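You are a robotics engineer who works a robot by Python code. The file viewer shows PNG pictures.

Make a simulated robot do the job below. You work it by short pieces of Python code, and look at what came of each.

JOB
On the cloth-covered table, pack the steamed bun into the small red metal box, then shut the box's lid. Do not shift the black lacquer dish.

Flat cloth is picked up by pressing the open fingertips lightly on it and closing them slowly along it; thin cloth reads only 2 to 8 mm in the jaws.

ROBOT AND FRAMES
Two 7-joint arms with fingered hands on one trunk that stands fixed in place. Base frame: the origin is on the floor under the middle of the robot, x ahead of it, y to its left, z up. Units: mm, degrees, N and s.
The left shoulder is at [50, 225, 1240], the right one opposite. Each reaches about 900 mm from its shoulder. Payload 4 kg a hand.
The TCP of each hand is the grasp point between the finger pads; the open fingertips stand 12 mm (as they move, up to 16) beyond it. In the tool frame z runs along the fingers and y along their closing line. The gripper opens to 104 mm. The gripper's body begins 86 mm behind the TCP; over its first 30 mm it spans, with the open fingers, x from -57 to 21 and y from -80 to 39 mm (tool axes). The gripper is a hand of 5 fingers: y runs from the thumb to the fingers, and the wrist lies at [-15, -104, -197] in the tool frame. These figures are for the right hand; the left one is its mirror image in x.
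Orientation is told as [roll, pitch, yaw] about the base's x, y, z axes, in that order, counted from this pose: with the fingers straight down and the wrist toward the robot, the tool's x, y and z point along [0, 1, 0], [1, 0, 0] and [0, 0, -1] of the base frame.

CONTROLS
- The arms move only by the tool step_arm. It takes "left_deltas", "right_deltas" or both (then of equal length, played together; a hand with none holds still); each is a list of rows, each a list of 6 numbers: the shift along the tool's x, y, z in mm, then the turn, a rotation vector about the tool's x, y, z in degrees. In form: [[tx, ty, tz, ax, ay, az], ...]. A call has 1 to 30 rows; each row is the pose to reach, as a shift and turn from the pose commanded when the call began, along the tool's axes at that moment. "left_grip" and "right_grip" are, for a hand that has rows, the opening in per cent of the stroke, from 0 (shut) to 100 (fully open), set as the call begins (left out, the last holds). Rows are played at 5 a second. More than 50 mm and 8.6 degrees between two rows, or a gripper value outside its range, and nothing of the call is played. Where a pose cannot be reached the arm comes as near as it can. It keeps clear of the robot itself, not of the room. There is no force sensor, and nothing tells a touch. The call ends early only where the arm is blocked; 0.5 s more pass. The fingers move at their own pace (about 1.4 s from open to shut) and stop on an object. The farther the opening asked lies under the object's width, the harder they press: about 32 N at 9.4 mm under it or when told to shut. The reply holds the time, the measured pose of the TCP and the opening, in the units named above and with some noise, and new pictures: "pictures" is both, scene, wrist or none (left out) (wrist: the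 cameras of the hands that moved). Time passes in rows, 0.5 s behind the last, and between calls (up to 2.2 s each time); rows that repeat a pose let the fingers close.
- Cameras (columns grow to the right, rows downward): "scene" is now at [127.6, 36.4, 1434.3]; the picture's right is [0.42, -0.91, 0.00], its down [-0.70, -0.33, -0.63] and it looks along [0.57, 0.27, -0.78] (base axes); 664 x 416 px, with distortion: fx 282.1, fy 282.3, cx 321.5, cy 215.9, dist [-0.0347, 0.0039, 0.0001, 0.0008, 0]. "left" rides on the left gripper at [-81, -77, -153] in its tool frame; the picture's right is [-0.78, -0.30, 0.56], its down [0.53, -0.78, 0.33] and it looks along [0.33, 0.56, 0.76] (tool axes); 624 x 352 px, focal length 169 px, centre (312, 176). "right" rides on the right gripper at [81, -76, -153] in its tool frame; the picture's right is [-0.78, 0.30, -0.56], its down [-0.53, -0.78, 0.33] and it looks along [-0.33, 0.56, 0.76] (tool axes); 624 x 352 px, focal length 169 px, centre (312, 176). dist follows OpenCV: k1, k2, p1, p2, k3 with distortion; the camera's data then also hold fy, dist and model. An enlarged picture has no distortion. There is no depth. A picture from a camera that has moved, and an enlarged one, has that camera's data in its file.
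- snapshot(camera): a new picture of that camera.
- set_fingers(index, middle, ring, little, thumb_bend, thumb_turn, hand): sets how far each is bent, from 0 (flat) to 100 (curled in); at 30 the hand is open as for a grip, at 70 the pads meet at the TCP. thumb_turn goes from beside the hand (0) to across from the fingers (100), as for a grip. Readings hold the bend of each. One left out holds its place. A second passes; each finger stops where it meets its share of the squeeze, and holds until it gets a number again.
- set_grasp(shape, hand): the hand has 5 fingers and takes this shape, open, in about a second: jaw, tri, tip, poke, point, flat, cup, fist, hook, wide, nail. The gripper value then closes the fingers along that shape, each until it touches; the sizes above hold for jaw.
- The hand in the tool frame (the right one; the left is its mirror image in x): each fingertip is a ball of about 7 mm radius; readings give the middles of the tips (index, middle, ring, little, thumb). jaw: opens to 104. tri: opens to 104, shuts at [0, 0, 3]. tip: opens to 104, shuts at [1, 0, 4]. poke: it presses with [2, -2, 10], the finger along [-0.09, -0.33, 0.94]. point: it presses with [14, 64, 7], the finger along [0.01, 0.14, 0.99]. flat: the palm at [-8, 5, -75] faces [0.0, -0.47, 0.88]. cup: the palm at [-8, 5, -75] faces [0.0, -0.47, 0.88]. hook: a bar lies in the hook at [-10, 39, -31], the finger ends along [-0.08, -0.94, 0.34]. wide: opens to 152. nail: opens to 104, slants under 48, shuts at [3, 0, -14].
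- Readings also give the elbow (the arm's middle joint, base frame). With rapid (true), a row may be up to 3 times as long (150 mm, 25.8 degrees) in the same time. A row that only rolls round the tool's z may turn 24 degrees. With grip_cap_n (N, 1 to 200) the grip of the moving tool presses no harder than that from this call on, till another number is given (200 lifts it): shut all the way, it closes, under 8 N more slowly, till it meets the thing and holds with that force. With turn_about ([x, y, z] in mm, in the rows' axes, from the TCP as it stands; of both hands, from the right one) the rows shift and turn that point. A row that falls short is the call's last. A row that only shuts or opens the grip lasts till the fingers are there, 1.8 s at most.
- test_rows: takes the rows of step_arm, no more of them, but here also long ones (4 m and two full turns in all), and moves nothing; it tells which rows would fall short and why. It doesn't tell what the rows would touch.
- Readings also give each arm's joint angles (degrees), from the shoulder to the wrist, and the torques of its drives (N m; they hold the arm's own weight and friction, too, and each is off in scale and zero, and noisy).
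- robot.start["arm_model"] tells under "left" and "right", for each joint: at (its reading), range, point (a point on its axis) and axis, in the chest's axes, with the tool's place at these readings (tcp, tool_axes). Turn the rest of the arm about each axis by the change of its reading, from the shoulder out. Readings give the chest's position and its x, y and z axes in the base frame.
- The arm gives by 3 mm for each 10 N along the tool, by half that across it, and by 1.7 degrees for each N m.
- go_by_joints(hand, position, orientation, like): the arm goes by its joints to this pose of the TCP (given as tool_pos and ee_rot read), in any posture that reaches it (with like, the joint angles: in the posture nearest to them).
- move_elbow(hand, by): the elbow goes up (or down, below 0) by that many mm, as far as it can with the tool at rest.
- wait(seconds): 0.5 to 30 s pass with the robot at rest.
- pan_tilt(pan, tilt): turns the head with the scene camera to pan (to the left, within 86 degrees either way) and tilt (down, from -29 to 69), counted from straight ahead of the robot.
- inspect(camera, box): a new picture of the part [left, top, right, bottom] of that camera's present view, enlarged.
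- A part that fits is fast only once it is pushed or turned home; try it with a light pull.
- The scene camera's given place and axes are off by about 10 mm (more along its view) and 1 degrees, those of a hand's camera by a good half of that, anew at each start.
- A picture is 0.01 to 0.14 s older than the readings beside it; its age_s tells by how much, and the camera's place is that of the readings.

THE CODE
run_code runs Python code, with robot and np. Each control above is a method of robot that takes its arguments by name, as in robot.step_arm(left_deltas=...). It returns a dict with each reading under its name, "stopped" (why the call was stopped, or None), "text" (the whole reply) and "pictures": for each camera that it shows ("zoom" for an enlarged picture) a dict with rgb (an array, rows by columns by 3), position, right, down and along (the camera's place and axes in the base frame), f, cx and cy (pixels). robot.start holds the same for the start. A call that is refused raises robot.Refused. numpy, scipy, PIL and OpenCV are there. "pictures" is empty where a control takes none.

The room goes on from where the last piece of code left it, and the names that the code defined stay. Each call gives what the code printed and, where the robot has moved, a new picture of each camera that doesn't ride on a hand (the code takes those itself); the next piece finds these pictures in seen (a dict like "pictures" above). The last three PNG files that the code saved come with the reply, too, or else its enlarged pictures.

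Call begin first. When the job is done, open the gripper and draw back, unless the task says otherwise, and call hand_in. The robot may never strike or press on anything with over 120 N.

Request:
begin()

```text
The code runs in /workdir/runs/start0.
t: 0.0
left_tool_pos: [496.4, 402.4, 1031.9]
left_ee_rot: [-0.1, 0.0, 11.8]
left_gripper_width: 103.4
left_shape: jaw
left_bend: [30.0, 30.0, 30.0, 30.0, 30.0, 97.0]
left_fingertips: [[-6.0, 57.6, 3.2], [10.9, 59.1, 4.1], [28.1, 59.8, 0.5], [42.8, 56.9, -19.7], [-0.5, -58.8, 1.9]]
left_joint angles: [19.1, 53.6, 0.6, 118.6, 44.0, -93.7, 31.4]
left_joint torques: [12.82, 9.03, 7.17, 3.21, -0.29, 1.0, -0.08]
left_elbow: [139.0, 508.1, 1049.8]
right_tool_pos: [611.8, -175.8, 1050.1]
right_ee_rot: [0.0, 0.0, 11.7]
right_gripper_width: 103.3
right_shape: jaw
right_bend: [30.0, 30.0, 30.0, 30.0, 30.0, 97.0]
right_fingertips: [[5.9, 57.8, 2.6], [-10.8, 59.1, 3.0], [-27.6, 59.1, -0.4], [-43.3, 57.0, -18.8], [-0.3, -58.8, 2.2]]
right_joint angles: [57.1, 35.4, -42.1, 101.3, 45.1, -88.3, 31.2]
right_joint torques: [23.63, 4.68, 6.6, 4.19, -0.26, 0.95, 0.06]
right_elbow: [302.4, -416.7, 1093.6]
chest position: [0.1, 0.3, 1239.5]
chest axes: [[1.0, 0.0, 0.0], [0.0, 1.0, 0.0], [0.0, 0.0, 1.0]]
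head pan, tilt: [25.1, 50.8]
at 0 s; pictures: scene
```

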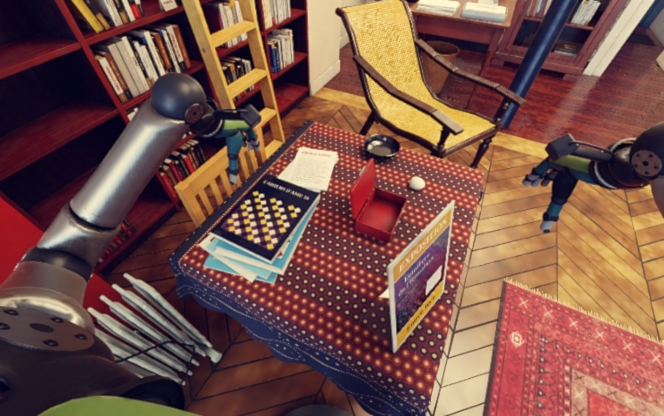

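```python
import numpy as np
from PIL import Image
print(robot.start.keys())
print({k:(v if k!='rgb' else v.shape) for k,v in robot.start['pictures']['scene'].items()})
print(robot.start['arm_model'])
z=robot.inspect(camera='scene',box=[330,120,450,250])
Z0=z['pictures']['zoom']
print({k:(v if k!='rgb' else v.shape) for k,v in Z0.items()})
Image.fromarray(Z0['rgb']).save('z0.png')
l=robot.snapshot(camera='left'); r=robot.snapshot(camera='right')
L0=l['pictures']['left']; R0=r['pictures']['right']
Image.fromarray(L0['rgb']).save('l.png');Image.fromarray(R0['rgb']).save('r.png')
```

```text
dict_keys(['stopped', 'text', 't', 'left_tool_pos', 'left_ee_rot', 'left_gripper_width', 'left_shape', 'left_bend', 'left_fingertips', 'left_joint angles', 'left_joint torques', 'left_elbow', 'right_tool_pos', 'right_ee_rot', 'right_gripper_width', 'right_shape', 'right_bend', 'right_fingertips', 'right_joint angles', 'right_joint torques', 'right_elbow', 'chest position', 'chest axes', 'head pan, tilt', 'pictures', 'arm_model'])
{'position': array([ 127.6,   36.4, 1434.3]), 'right': array([ 0.425 , -0.9052,  0.    ]), 'down': array([-0.7016, -0.3294, -0.6319]), 'along': array([ 0.572 ,  0.2685, -0.775 ]), 'f': 282.1, 'cx': 321.5, 'cy': 215.9, 'fy': 282.3, 'dist': array([-0.0347,  0.0039,  0.0001,  0.0008,  0.    ]), 'model': 'radial', 'age_s': 0.096, 'rgb': (416, 664, 3)}
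{'left': {'at': [19.11, 53.55, 0.62, 118.56, 44.01, -93.68, 31.45], 'range': [[-66.0, 170.0], [-23.0, 147.0], [-147.0, 147.0], [2.0, 144.0], [-164.0, 164.0], [-115.0, 115.0], [-172.0, 172.0]], 'point': [[50.0, 155.0, 0.0], [50.0, 225.0, 0.0], [70.4, 309.5, -58.9], [136.9, 506.7, -189.8], [226.9, 480.8, -136.9], [391.7, 395.8, -10.6], [424.0, 402.5, -54.5]], 'axis': [[0.0, -1.0, 0.0], [0.9449, 0.0, 0.3274], [-0.1945, -0.8044, 0.5614], [0.2736, -0.5941, -0.7565], [-0.7343, 0.3789, -0.5632], [-0.2348, -0.9203, -0.313], [-0.5885, -0.1218, 0.7993]], 'slides': [False, False, False, False, False, False, False], 'tcp': [496.8, 402.2, -207.9], 'tool_axes': [[-0.2033, 0.9791, -0.0005], [0.9791, 0.2033, -0.0011], [-0.001, -0.0008, -1.0]]}, 'right': {'at': [57.1, 35.4, -42.08, 101.29, 45.11, -88.33, 31.22], 'range': [[-66.0, 170.0], [-23.0, 147.0], [-147.0, 147.0], [2.0, 144.0], [-164.0, 164.0], [-115.0, 115.0], [-172.0, 172.0]], 'point': [[50.0, -155.0, 0.0], [50.0, -225.0, 0.0], [121.9, -285.8, -46.5], [304.1, -416.8, -146.7], [381.8, -357.5, -101.9], [512.2, -211.9, 8.2], [544.5, -205.1, -35.7]], 'axis': [[0.0, -1.0, 0.0], [-0.5432, 0.0, -0.8396], [0.6844, -0.5793, -0.4427], [0.003, -0.605, 0.7962], [0.5811, 0.6491, 0.491], [0.5787, -0.7537, 0.3116], [0.589, 0.122, -0.7989]], 'slides': [False, False, False, False, False, False, False], 'tcp': [611.3, -176.0, -189.0], 'tool_axes': [[-0.2025, 0.9793, 0.0002], [0.9793, 0.2025, -0.0004], [-0.0004, 0.0002, -1.0]]}}
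{'position': array([ 127.6,   36.4, 1434.3]), 'right': array([ 0.425 , -0.9052,  0.    ]), 'down': array([-0.7016, -0.3294, -0.6319]), 'along': array([ 0.572 ,  0.2685, -0.775 ]), 'f': 892.3, 'cx': 113.2, 'cy': 306.3, 'age_s': 0.096, 'rgb': (415, 664, 3)}
at 0 s; pictures: z0.png, l.png, r.png
```

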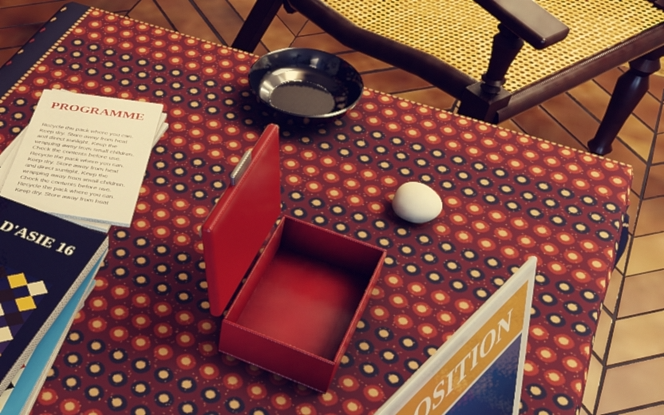

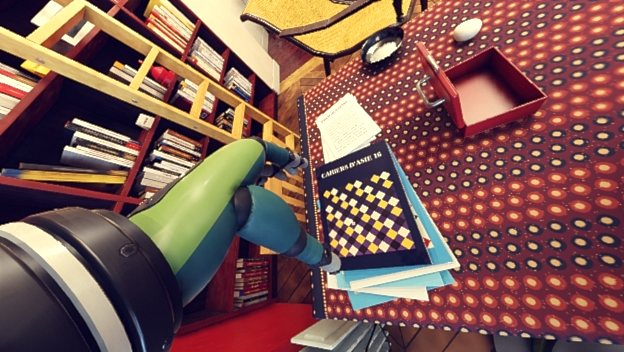

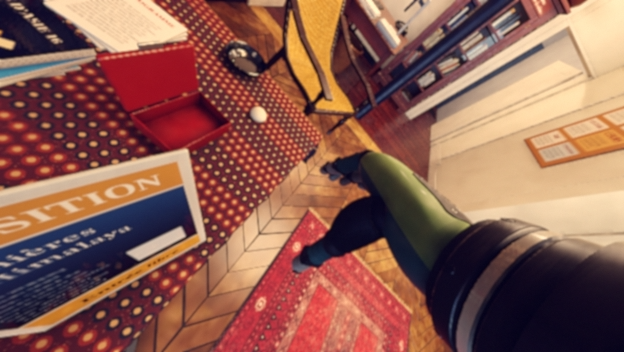

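```python
import cv2
def ray(P,u,v):
    if 'dist' in P and P.get('dist') is not None:
        K=np.array([[P['f'],0,P['cx']],[0,P.get('fy',P['f']),P['cy']],[0,0,1]])
        x,y=cv2.undistortPoints(np.array([[[u,v]]],float),K,np.array(P['dist'],float))[0,0]
    else:
        x=(u-P['cx'])/P['f']; y=(v-P['cy'])/P['f']
    d=np.array(P['along'])+x*np.array(P['right'])+y*np.array(P['down'])
    return np.array(P['position'],float), d/np.linalg.norm(d)
def tri(obs):
    A=np.zeros((3,3));b=np.zeros(3);R=[]
    for P,u,v in obs:
        o,d=ray(P,u,v);M=np.eye(3)-np.outer(d,d);A+=M;b+=M@o;R.append((o,M))
    p=np.linalg.solve(A,b)
    return p.round(1),[round(float(np.linalg.norm(M@(p-o))),1) for o,M in R]
def onz(P,u,v,z):
    o,d=ray(P,u,v);return (o+d*(z-o[2])/d[2]).round(1)
def proj(P,p):
    q=np.array(p,float)-P['position']
    x=q@P['right']/(q@P['along']);y=q@P['down']/(q@P['along'])
    if 'dist' in P and P.get('dist') is not None:
        k=P['dist'];r2=x*x+y*y;s=1+k[0]*r2+k[1]*r2*r2;x*=s;y*=s
    return np.array([P['cx']+P['f']*x,P['cy']+P.get('fy',P['f'])*y])
def save(P,n,s=1):
    im=Image.fromarray(P['rgb'])
    if s!=1: im=im.resize((int(im.width*s),int(im.height*s)),Image.LANCZOS)
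    im.save(n)
def zoom(cam,box,n=None,s=1):
    P=robot.inspect(camera=cam,box=box)['pictures']['zoom']
    if n: save(P,n,s)
    return P
ZL=zoom('left',[380,10,570,150],'zl.png')
ZR=zoom('right',[80,30,300,170],'zr.png')
ZS=zoom('scene',[340,155,440,245],'zs.png')
for P in (ZL,ZR,ZS): print({k:(v if k!='rgb' else v.shape) for k,v in P.items()})
```

```text
{'position': array([ 439.4,  307.3, 1185. ]), 'right': array([-0.132 , -0.8203, -0.5564]), 'down': array([-0.8704,  0.3646, -0.3311]), 'along': array([ 0.4745,  0.4406, -0.762 ]), 'f': 424.1, 'cx': -97.8, 'cy': 417.4, 'age_s': 0.126, 'rgb': (352, 624, 3)}
{'position': array([ 519.4, -111.6, 1205.3]), 'right': array([ 0.4473, -0.7002,  0.5565]), 'down': array([-0.653 , -0.6809, -0.3317]), 'along': array([ 0.6111, -0.215 , -0.7617]), 'f': 424.1, 'cx': 618.7, 'cy': 367.1, 'age_s': 0.101, 'rgb': (352, 624, 3)}
{'position': array([ 127.6,   36.4, 1434.3]), 'right': array([ 0.425 , -0.9052,  0.    ]), 'down': array([-0.7016, -0.3294, -0.6319]), 'along': array([ 0.572 ,  0.2685, -0.775 ]), 'f': 1293.7, 'cx': 15.9, 'cy': 280.9, 'age_s': 0.096, 'rgb': (415, 664, 3)}
at 0 s; pictures: zl.png, zr.png, zs.png
```

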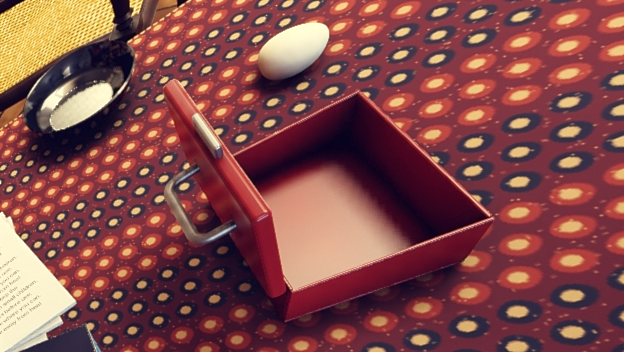

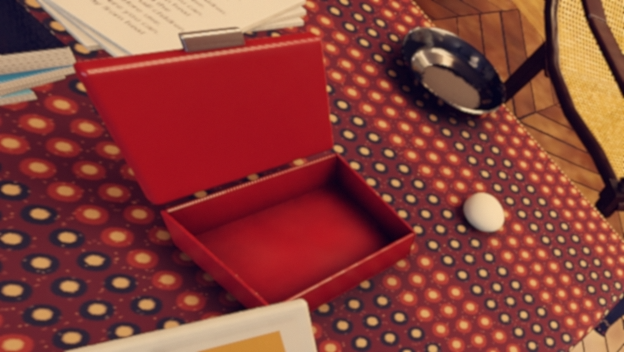

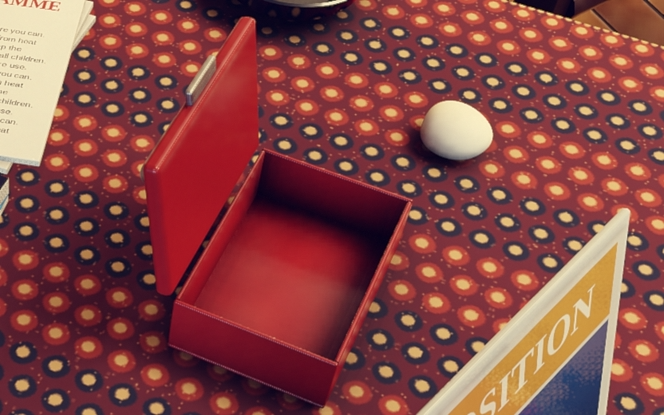

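```python
print('bun',tri([(ZL,294,51),(ZR,483.5,213),(ZS,457,130)]))
print('box far right top',tri([(ZL,359,92),(ZR,414,234),(ZS,411,201)]))
print('box near right top',tri([(ZL,493,219),(ZS,337,365)]))
print('box near left top',tri([(ZL,291,292),(ZR,163,212),(ZS,175,301)]))
print('box far left top',tri([(ZR,336,154),(ZS,263,150)]))
print('box near left bottom',tri([(ZL,285,321),(ZS,169,345)]))
print('box near right bottom',tri([(ZL,462,263),(ZS,325,405)]))
print('lid far top',tri([(ZL,171,82),(ZR,318,36),(ZS,248,19)]))
print('lid near top',tri([(ZL,264,213),(ZR,79,66),(ZS,150,168)]))
print('latch',tri([(ZL,206,134),(ZR,212,40),(ZS,201,79)]))
print('dish',tri([(ZL,80,88),(ZR,452,70),(Z0,305,82)]))
print('sign top far',tri([(ZR,303,301),(ZS,626,210)]))
S0=robot.start['pictures']['scene']
zoom('scene',[360,190,480,370],'a.png')
zoom('scene',[160,110,360,300],'b.png')
zoom('right',[0,130,240,352],'c.png')
```

```text
bun (array([915.1,  32.8, 749.4]), [6.9, 2.5, 5.2])
box far right top (array([798.3,  45.5, 778.2]), [6.4, 2.3, 5.0])
box near right top (array([640.5,  53.2, 778.2]), [4.1, 4.1])
box near left top (array([648.6, 162.9, 773.8]), [4.5, 0.6, 4.2])
box far left top (array([810.8, 158.4, 764.7]), [1.0, 1.0])
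box near left bottom (array([648.2, 162.3, 726.7]), [4.4, 4.4])
box near right bottom (array([640.8,  53. , 730.6]), [2.4, 2.4])
lid far top (array([807.7, 181.5, 885. ]), [7.1, 2.1, 6.4])
lid near top (array([650.3, 189.7, 885.7]), [5.4, 0.8, 5.4])
latch (array([729.6, 188.1, 891.6]), [7.2, 3.1, 4.7])
dish (array([1042.2,  204.3,  769.8]), [7.4, 2.8, 5.8])
sign top far (array([ 582.8,  -42.7, 1018.3]), [0.4, 0.4])
at 0 s; pictures: a.png, b.png, c.png
```

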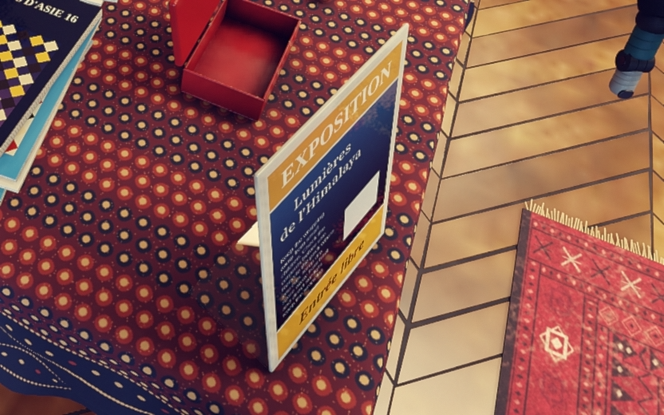

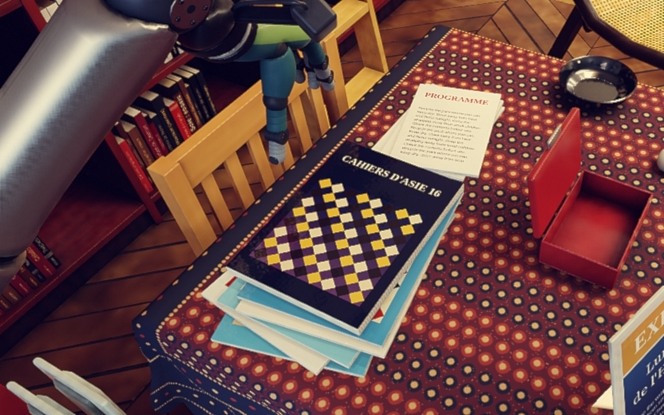

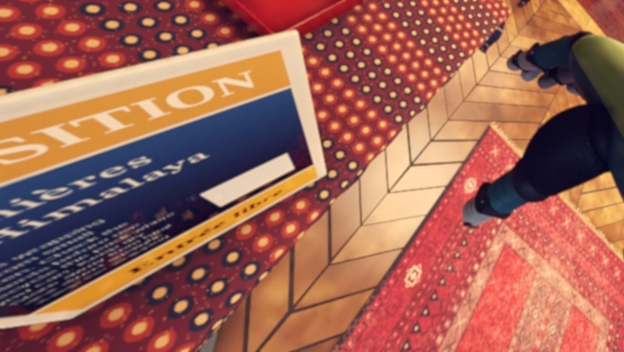

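```python
r=robot.pan_tilt(pan=5,tilt=45)
S1=r['pictures']['scene']
p=proj(S1,[915,33,749]);print(p)
ZB=zoom('scene',[int(p[0]-40),int(p[1]-28),int(p[0]+40),int(p[1]+28)],'a.png')
p=proj(S1,[1042,204,760]);print(p)
ZD=zoom('scene',[int(p[0]-40),int(p[1]-28),int(p[0]+40),int(p[1]+28)],'b.png')
ZT=zoom('scene',[150,100,480,400],'c.png',1.5)
```

```text
[333.06357492 201.06794636]
[292.375439   175.40319615]
at 1 s; pictures: scene, a.png, b.png, c.png
```

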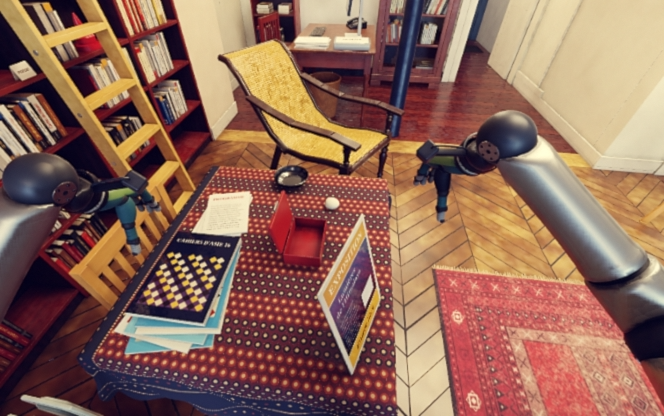

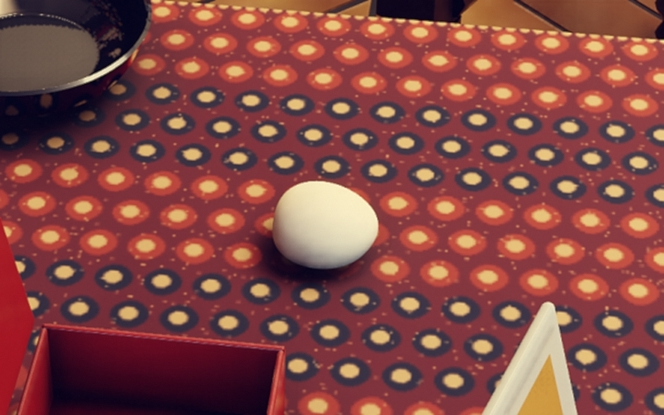

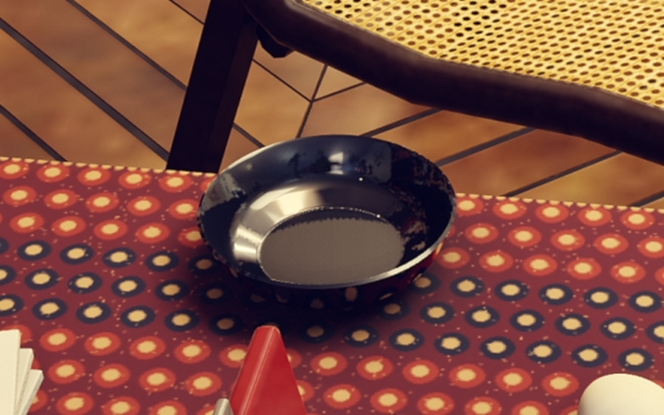

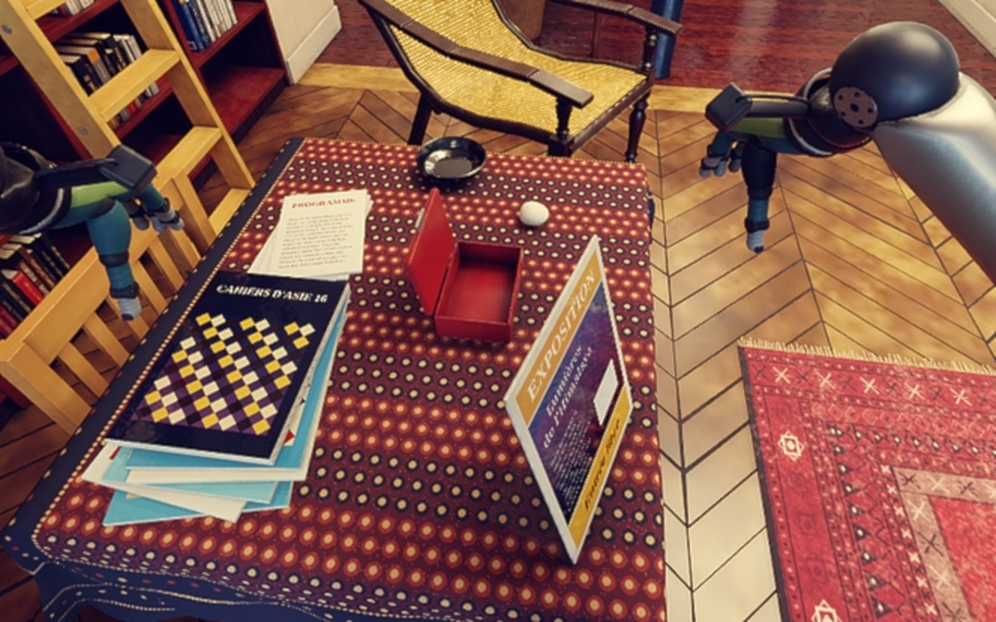

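```python
from scipy.spatial.transform import Rotation as Ro
R0m=np.array([[0,1,0],[1,0,0],[0,0,-1]],float).T
def Rof(rpy): return Ro.from_euler('xyz',rpy,degrees=True).as_matrix()@R0m
def rpyof(R): return Ro.from_matrix(R@R0m.T).as_euler('xyz',degrees=True)
st=r
def cur(h): return np.array(st[h+'_tool_pos'],float),Rof(st[h+'_ee_rot'])
def row(h,p,R):
    p0,Rc=cur(h)
    return list(Rc.T@(np.array(p,float)-p0))+list(Ro.from_matrix(Rc.T@R).as_rotvec(degrees=True))
print(cur('left'),cur('right'))
for h,yaw in (('left',-12),('right',15)):
  for pitch in (0,-30,-45):
    t=robot.test_rows(**{h+'_deltas':[row(h,[915,33,755],Rof([0,pitch,yaw]))]})
    print(h,pitch,t['text'])
print(proj(S1,cur('right')[0]),proj(S1,cur('left')[0]))
```

```text
(array([ 496.4,  402.4, 1031.9]), array([[-2.04495740e-01,  9.78867389e-01,  3.56912760e-04],
       [ 9.78865898e-01,  2.04496052e-01, -1.70844502e-03],
       [-1.74532837e-03,  0.00000000e+00, -9.99998477e-01]])) (array([ 611.8, -175.8, 1050.1]), array([[-0.2027873 ,  0.97922281,  0.        ],
       [ 0.97922281,  0.2027873 ,  0.        ],
       [ 0.        ,  0.        , -1.        ]]))
left 0 left hand would fall short: row 1 (row 1: the arm is stretched; short by 174.0 mm and 6.0 degrees; no clear posture reaches the last pose from here)
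left fingertips at the last pose, as now bent (base frame): [[970.0, 15.0, 751.0], [975.0, 31.0, 750.0], [979.0, 47.0, 754.0], [979.0, 63.0, 773.0], [857.0, 45.0, 752.0]]
left -30 left hand would fall short: row 1 (row 1: the arm is stretched; short by 123.0 mm and 8.0 degrees; no clear posture reaches the last pose from here)
left fingertips at the last pose, as now bent (base frame): [[964.0, 16.0, 781.0], [969.0, 32.0, 780.0], [971.0, 49.0, 784.0], [963.0, 66.0, 799.0], [866.0, 43.0, 723.0]]
left -45 left hand would fall short: row 1 (row 1: the arm is stretched; short by 120.0 mm and 10.0 degrees; no clear posture reaches the last pose from here)
left fingertips at the last pose, as now bent (base frame): [[956.0, 18.0, 793.0], [960.0, 34.0, 793.0], [962.0, 51.0, 797.0], [950.0, 69.0, 808.0], [875.0, 41.0, 711.0]]
right 0 right hand would fall short: row 1 (row 1: the arm is stretched; short by 188.0 mm and 1.0 degrees; no clear posture reaches the last pose from here)
right fingertips at the last pose, as now bent (base frame): [[969.0, 54.0, 753.0], [974.0, 37.0, 752.0], [979.0, 21.0, 756.0], [981.0, 6.0, 775.0], [857.0, 18.0, 754.0]]
right -30 right hand would fall short: row 1 (row 1: the arm is stretched; short by 136.0 mm and 9.0 degrees; no clear posture reaches the last pose from here)
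right fingertips at the last pose, as now bent (base frame): [[963.0, 52.0, 782.0], [969.0, 36.0, 782.0], [971.0, 19.0, 785.0], [964.0, 2.0, 801.0], [866.0, 20.0, 725.0]]
right -45 right hand would fall short: row 1 (row 1: the arm is stretched; short by 127.0 mm and 12.0 degrees; no clear posture reaches the last pose from here)
right fingertips at the last pose, as now bent (base frame): [[955.0, 50.0, 795.0], [960.0, 34.0, 795.0], [962.0, 17.0, 797.0], [951.0, -2.0, 809.0], [875.0, 22.0, 713.0]]
[426.70077449 196.50636994] [143.27053614 224.3794831 ]
at 1 s; pictures: scene
```

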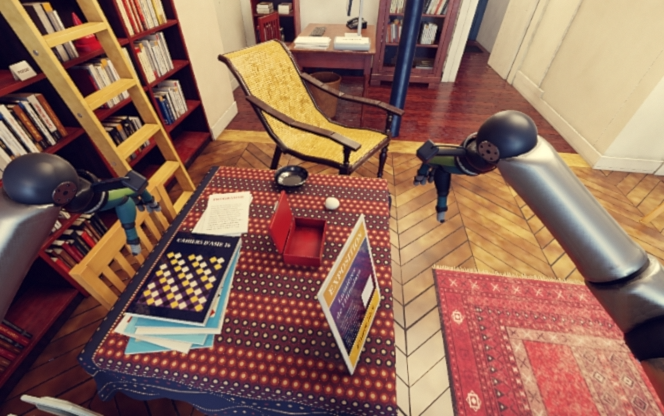

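```python
print('sign near bottom',onz(ZT,575/1.5,562/1.5,729), 'near top',tri([(ZT,506/1.5,400/1.5),(S0,388,267)]), onz(ZT,506/1.5,400/1.5,1018),'far top',onz(ZT,596/1.5,237/1.5,1018),'far bottom',onz(ZT,631/1.5,408/1.5,729))
for n,(u,v) in dict(fl=(292,137),fr=(645,165),nl=(5,540),nr=(665,615)).items(): print(n,onz(ZT,u/1.5,v/1.5,729))
def ortho(P,z=729,x0=200,x1=1200,y0=-250,y1=750,s=0.8):
    xs=np.arange(x1,x0,-1/s); ys=np.arange(y1,y0,-1/s)
    Y,X=np.meshgrid(ys,xs)
    Q=np.stack([X,Y,np.full_like(X,z)],-1)-P['position']
    w=Q@P['along'];x=Q@P['right']/w;y=Q@P['down']/w
    if P.get('dist') is not None:
        k=P['dist'];r2=x*x+y*y;sc=1+k[0]*r2+k[1]*r2*r2;x=x*sc;y=y*sc
    u=(P['cx']+P['f']*x).astype('f');v=(P['cy']+P['f']*y).astype('f');u[w<=0]=-1
    im=cv2.remap(P['rgb'],u,v,cv2.INTER_LINEAR)
    for gx in range(int(np.ceil(x0/100))*100,x1,100):
        cv2.line(im,(0,int((x1-gx)*s)),(im.shape[1],int((x1-gx)*s)),(0,255,255),1);cv2.putText(im,str(gx),(2,int((x1-gx)*s)-2),0,0.4,(255,255,255))
    for gy in range(int(np.ceil(y0/100))*100,y1,100):
        cv2.line(im,(int((y1-gy)*s),0),(int((y1-gy)*s),im.shape[0]),(0,255,255),1);cv2.putText(im,str(gy),(int((y1-gy)*s)+2,12),0,0.4,(255,255,255))
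    return im
for P,n in ((S1,'a'),(L0,'b'),(R0,'c')): Image.fromarray(ortho(P)).save(n+'.png')
```

```text
sign near bottom [346.3 -45.1 729. ] near top (array([ 368.3,   33.4, 1039.6]), [1.2, 1.2]) [ 379.3   34.1 1018. ] far top [ 576.9  -42.6 1018. ] far bottom [ 543.5 -119.3  729. ]
fl [1123.   570.4  729. ]
fr [1090.2 -179.5  729. ]
nl [311.8 612.8 729. ]
nr [ 303.4 -141.2  729. ]
at 1 s; pictures: a.png, b.png, c.png
```

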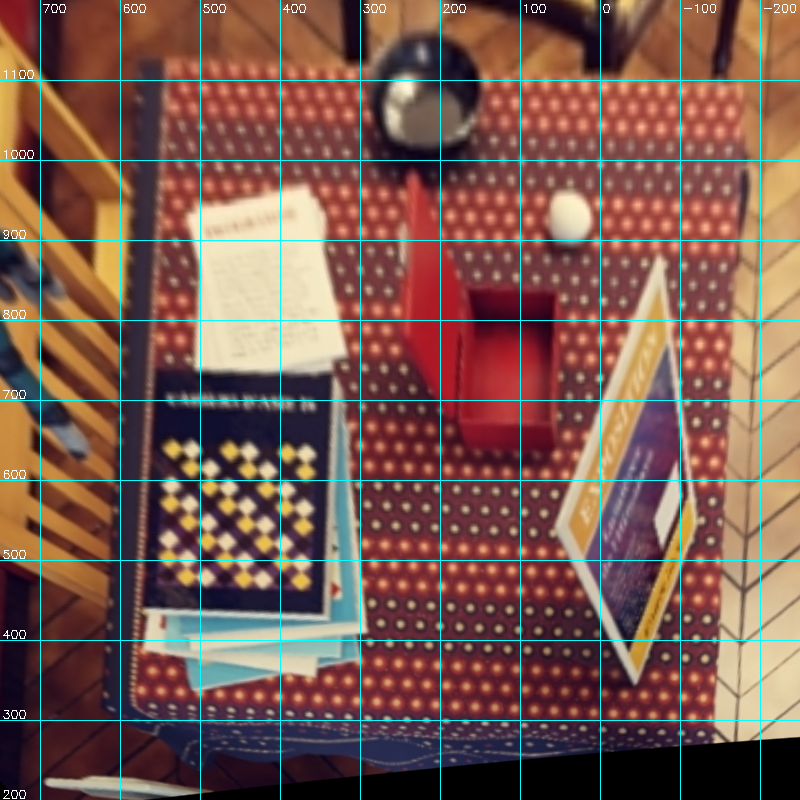

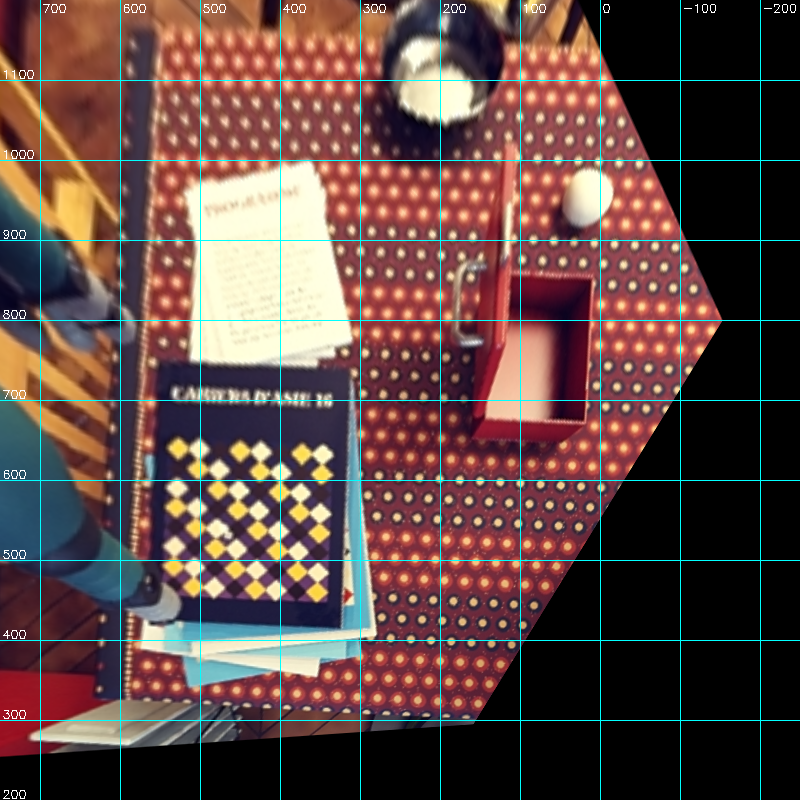

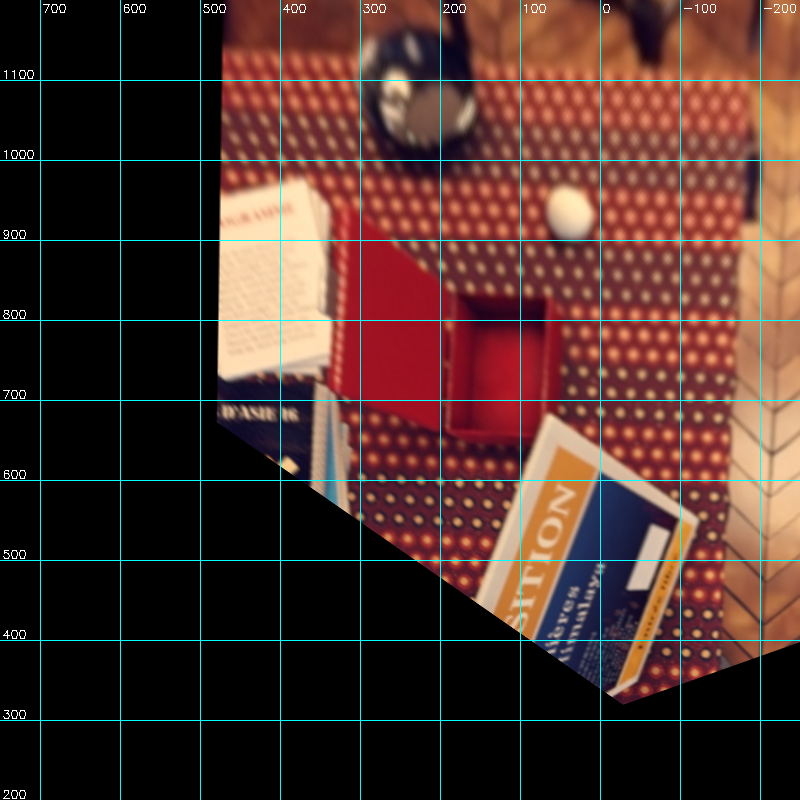

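```python
def rows_to(h,poses,step=30,astep=6,hold=0):
    p0,Rc=cur(h);rows=[];pa,Ra=p0,Rc
    for p,R in poses:
        p=np.array(p,float);rv=Ro.from_matrix(Ra.T@R).as_rotvec(degrees=True)
        n=max(1,int(np.ceil(max(np.linalg.norm(p-pa)/step,np.linalg.norm(rv)/astep))))
        for i in range(1,n+1):
            pi=pa+(p-pa)*i/n;Ri=Ra@Ro.from_rotvec(rv*i/n,degrees=True).as_matrix()
            rows.append([float(x) for x in list(Rc.T@(pi-p0))+list(Ro.from_matrix(Rc.T@Ri).as_rotvec(degrees=True))])
        pa,Ra=p,R
    return rows+[rows[-1]]*hold
def show(h):
    print(h,'t',st['t'],st[h+'_tool_pos'],st[h+'_ee_rot'],'w',st[h+'_gripper_width'],'elbow',st[h+'_elbow'],'j',st[h+'_joint angles'],'stopped',st['stopped'])
def move(h,p,rpy,step=30,astep=6,hold=0,grip=None,pics='none',**kw):
    global st
    R=Rof(rpy) if np.ndim(rpy)==1 else rpy
    rows=rows_to(h,[(p,R)],step,astep,hold)
    assert len(rows)<=30,len(rows)
    a={h+'_deltas':rows}
    if grip is not None:a[h+'_grip']=grip
    if pics!='none': a['pictures']=pics
    st=robot.step_arm(**a,**kw);show(h);return st
def test(h,p,rpy):
    R=Rof(rpy) if np.ndim(rpy)==1 else rpy
    print(robot.test_rows(**{h+'_deltas':[row(h,p,R)]})['text'])
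def snap(c,n=None,s=1.5):
    P=robot.snapshot(camera=c)['pictures'][c]
    if n: save(P,n,s)
    return P
test('left',[500,280,1030],[0,0,-35])
move('left',[500,280,1030],[0,0,-35])
L1=snap('left','a.png')
```

```text
every row is in reach
left fingertips at the last pose, as now bent (base frame): [[544.0, 242.0, 1027.0], [555.0, 255.0, 1026.0], [565.0, 268.0, 1030.0], [572.0, 282.0, 1049.0], [452.0, 314.0, 1028.0]]
left t 3.3 [500.3, 281.1, 1029.9] [0.3, 0.1, -35.1] w 103.4 elbow [182.1, 483.3, 1043.2] j [29.2, 48.7, -10.8, 116.1, 65.2, -88.0, -2.3] stopped None
at 3 s; pictures: scene, a.png
```

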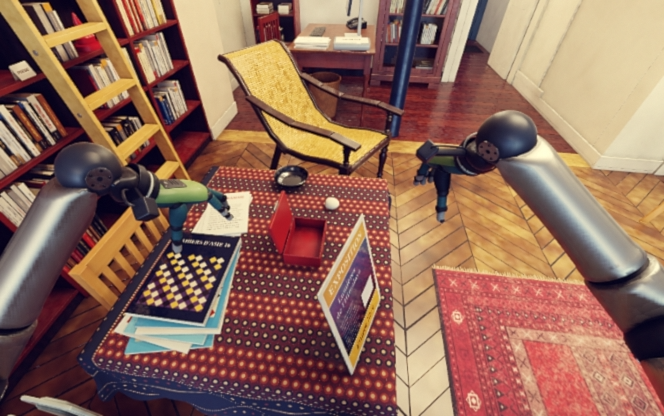

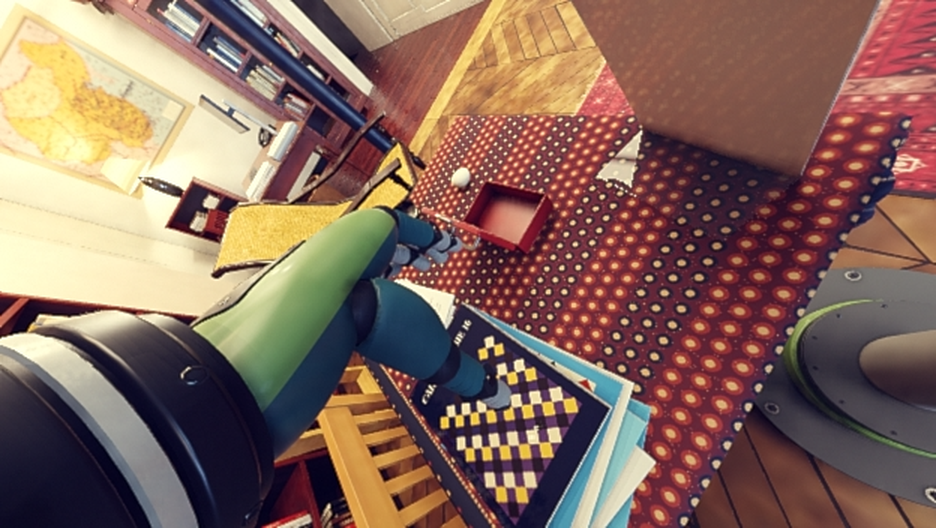

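```python
ZW=zoom('left',[370,70,470,145],'a.png',1.5)
Image.fromarray(ortho(L1)).save('b.png')
p=proj(L1,[915,33,749]);print(p)
ZB2=zoom('left',[int(p[0]-50),int(p[1]-30),int(p[0]+50),int(p[1]+30)],'c.png',1.5)
```

```text
[308.36039385 119.42341613]
at 3 s; pictures: a.png, b.png, c.png
```

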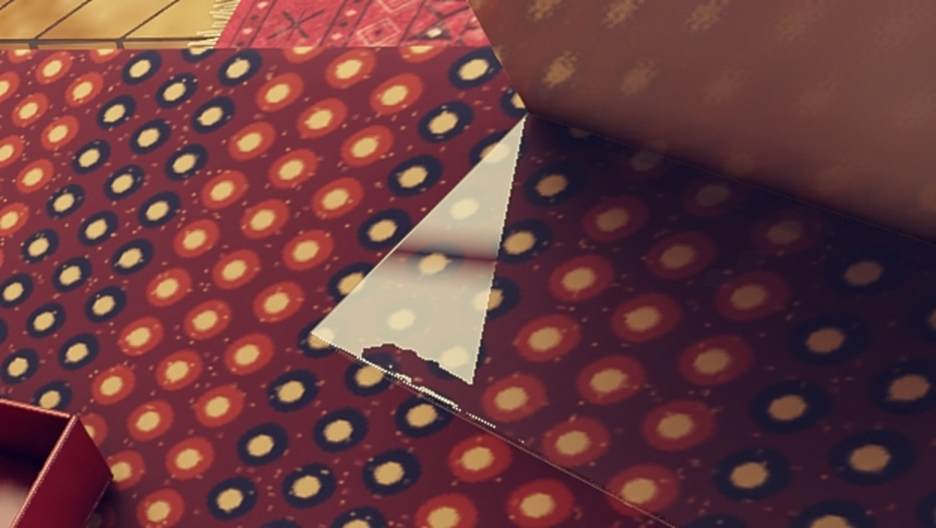

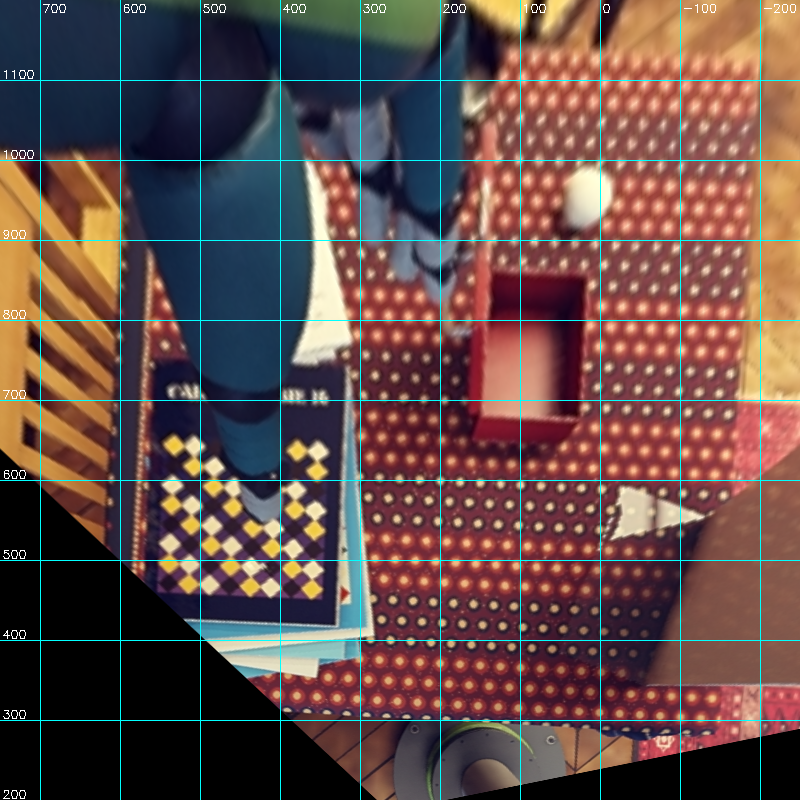

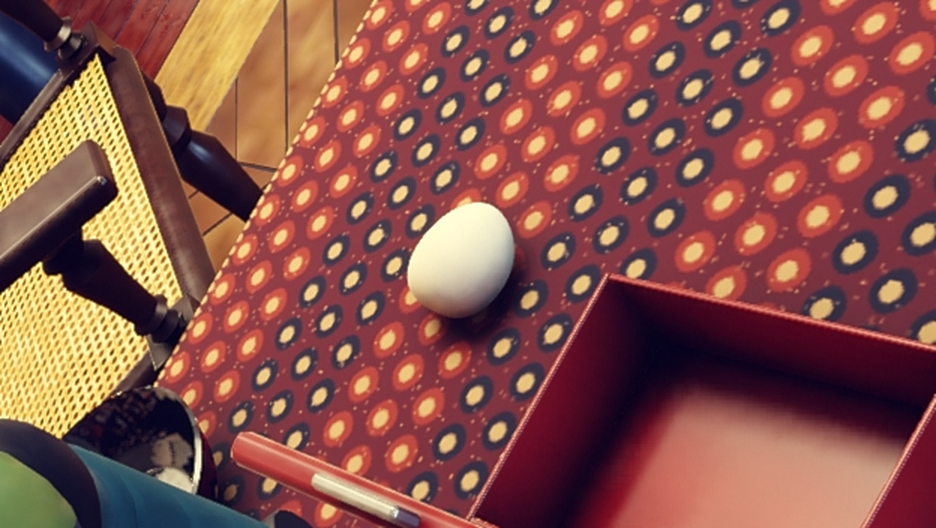

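```python
for (pan,tilt),n in zip([(70,55),(-70,50),(0,69)],'abc'):
    st=robot.pan_tilt(pan=pan,tilt=tilt); save(st['pictures']['scene'],n+'.png',1.5)
st=robot.pan_tilt(pan=5,tilt=48)
```

```text
at 11 s; pictures: scene, a.png, b.png, c.png
```

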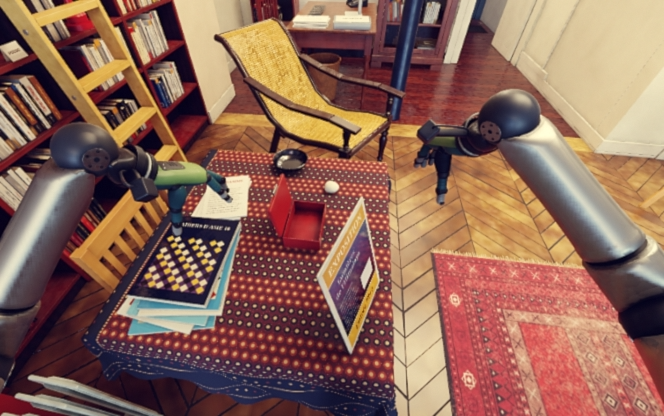

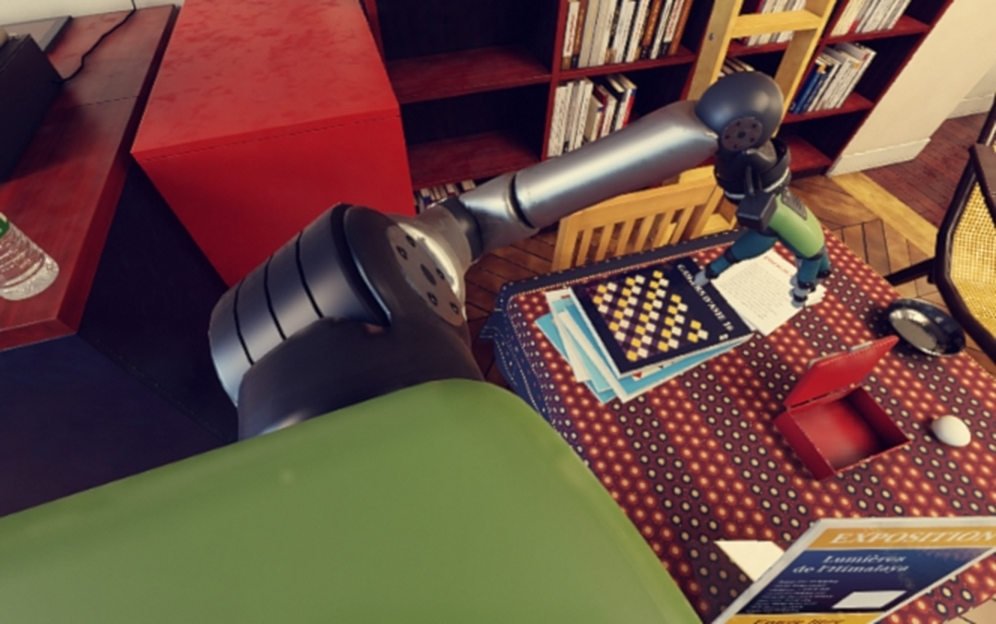

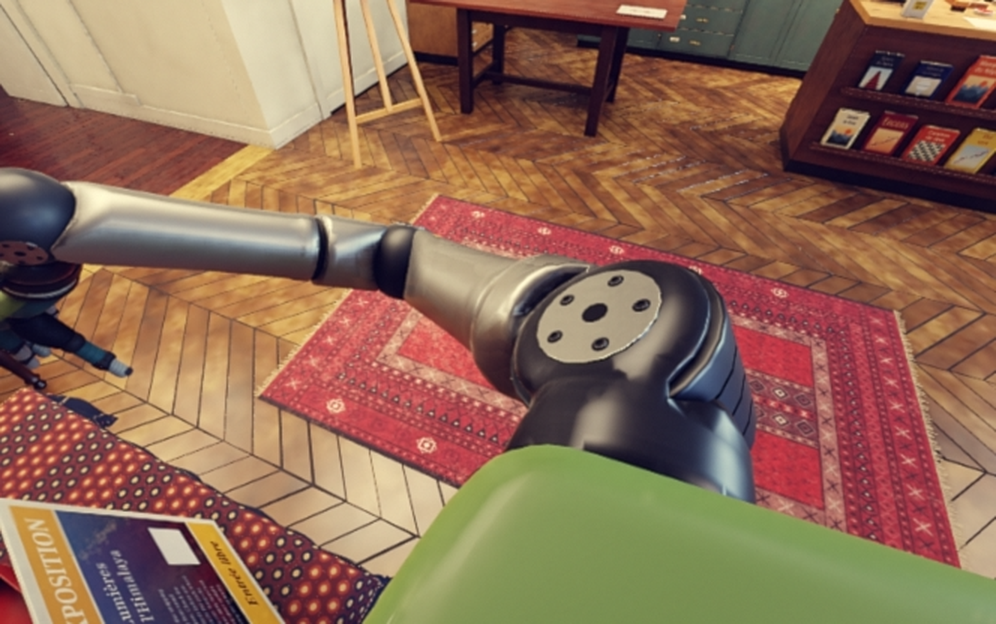

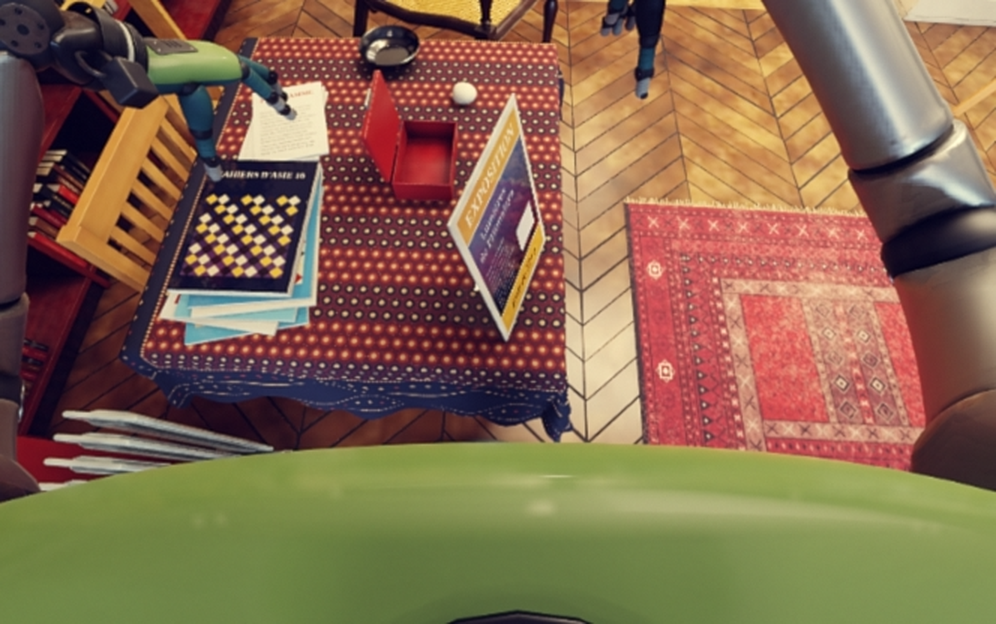

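```python
st=robot.pan_tilt(pan=35,tilt=69)
S2=st['pictures']['scene']
p=proj(S2,[200,600,300]);print(p)
zoom('scene',[120,150,360,330],'a.png',1.5)
st=robot.pan_tilt(pan=10,tilt=50)
S3=st['pictures']['scene']
zoom('left',[270,190,450,352],'b.png',1.5)
zoom('left',[260,100,390,180],'c.png',1.5)
```

```text
[225.11794818 221.55023576]
at 13 s; pictures: scene, a.png, b.png, c.png
```

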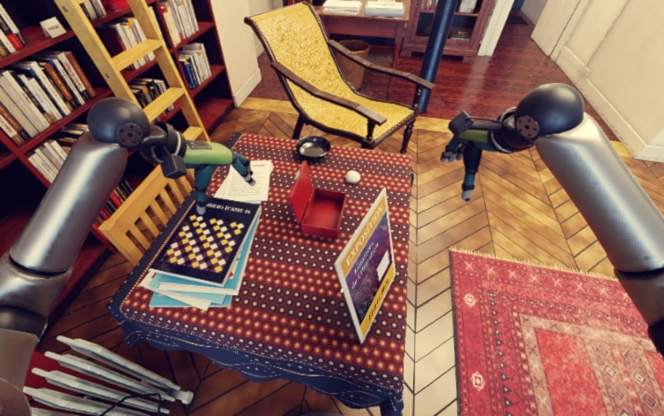

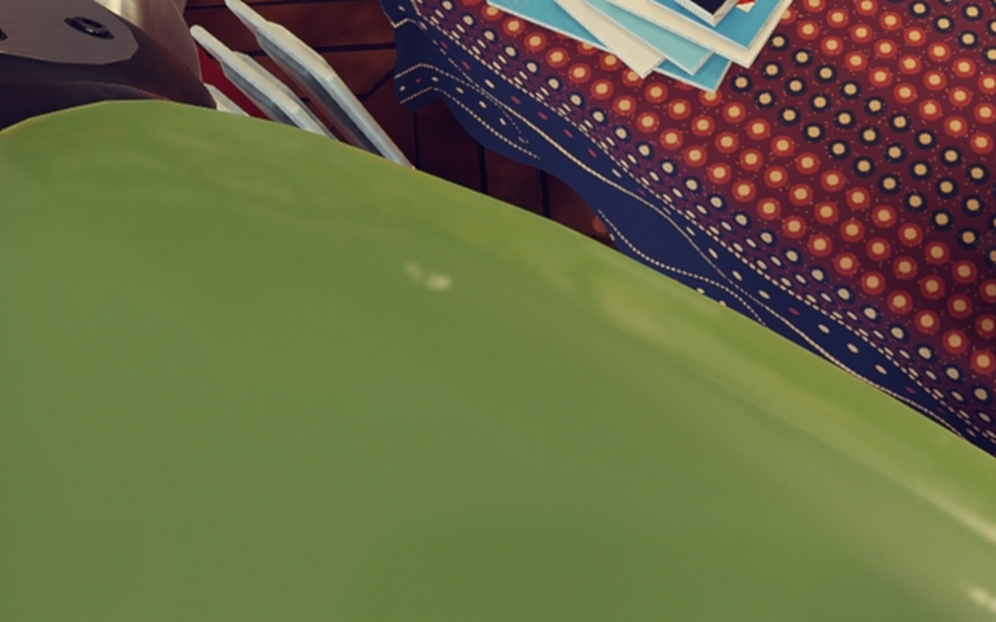

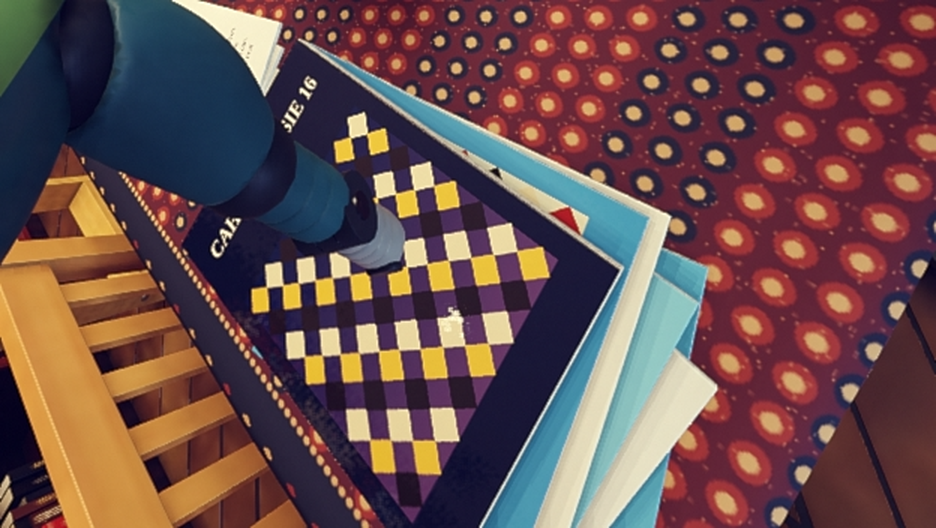

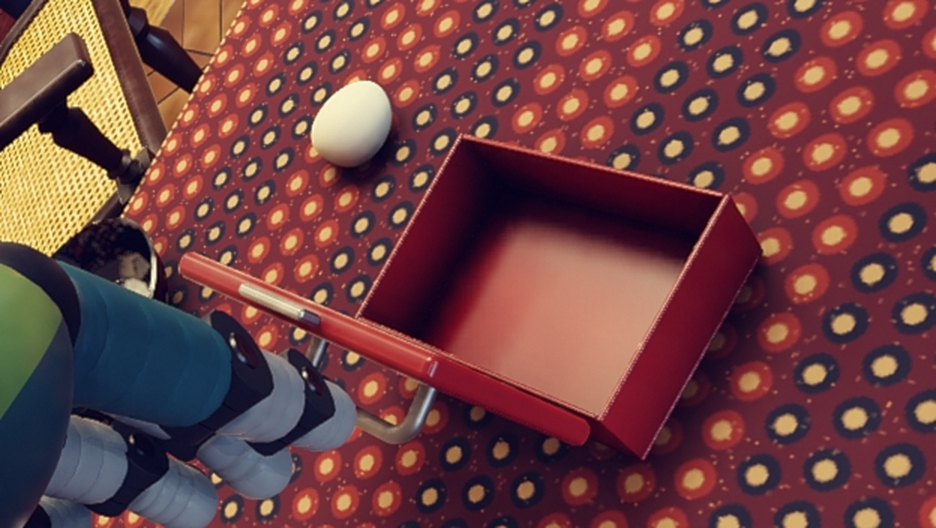

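```python
views=[('left',L0),('right',R0),('scene',S0),('scene',S1),('scene',S3),('left',L1)]
def grab(c,box=None,n=None,s=1.5):
    P=zoom(c,box,n,s) if box else snap(c,n,s)
    views.append((c,P));return P
LA=grab('left',[260,70,470,190])
move('left',[620,330,1010],[0,-10,5],hold=2)
LB=grab('left',None,'a.png')
move('left',[600,250,1020],[0,0,-20],hold=2)
LC=grab('left',None,'b.png')
move('left',[480,330,980],[0,-10,25],hold=2)
LD=grab('left',None,'c.png')
```

```text
left t 15.2 [621.5, 328.1, 1010.7] [-0.2, -9.7, 5.3] w 103.8 elbow [217.3, 437.6, 1019.4] j [33.5, 38.5, -15.8, 104.3, 28.7, -80.7, 25.8] stopped None
left t 16.7 [597.9, 251.7, 1018.9] [0.1, 0.0, -20.0] w 103.8 elbow [254.8, 425.2, 1041.6] j [42.1, 36.1, -21.8, 101.3, 46.7, -88.1, 7.9] stopped None
left t 18.8 [478.9, 327.1, 980.5] [-0.1, -10.1, 24.9] w 103.8 elbow [121.4, 460.4, 987.5] j [12.0, 42.8, -11.1, 131.6, 12.7, -96.2, 51.2] stopped None
at 19 s; pictures: scene, a.png, b.png, c.png
```

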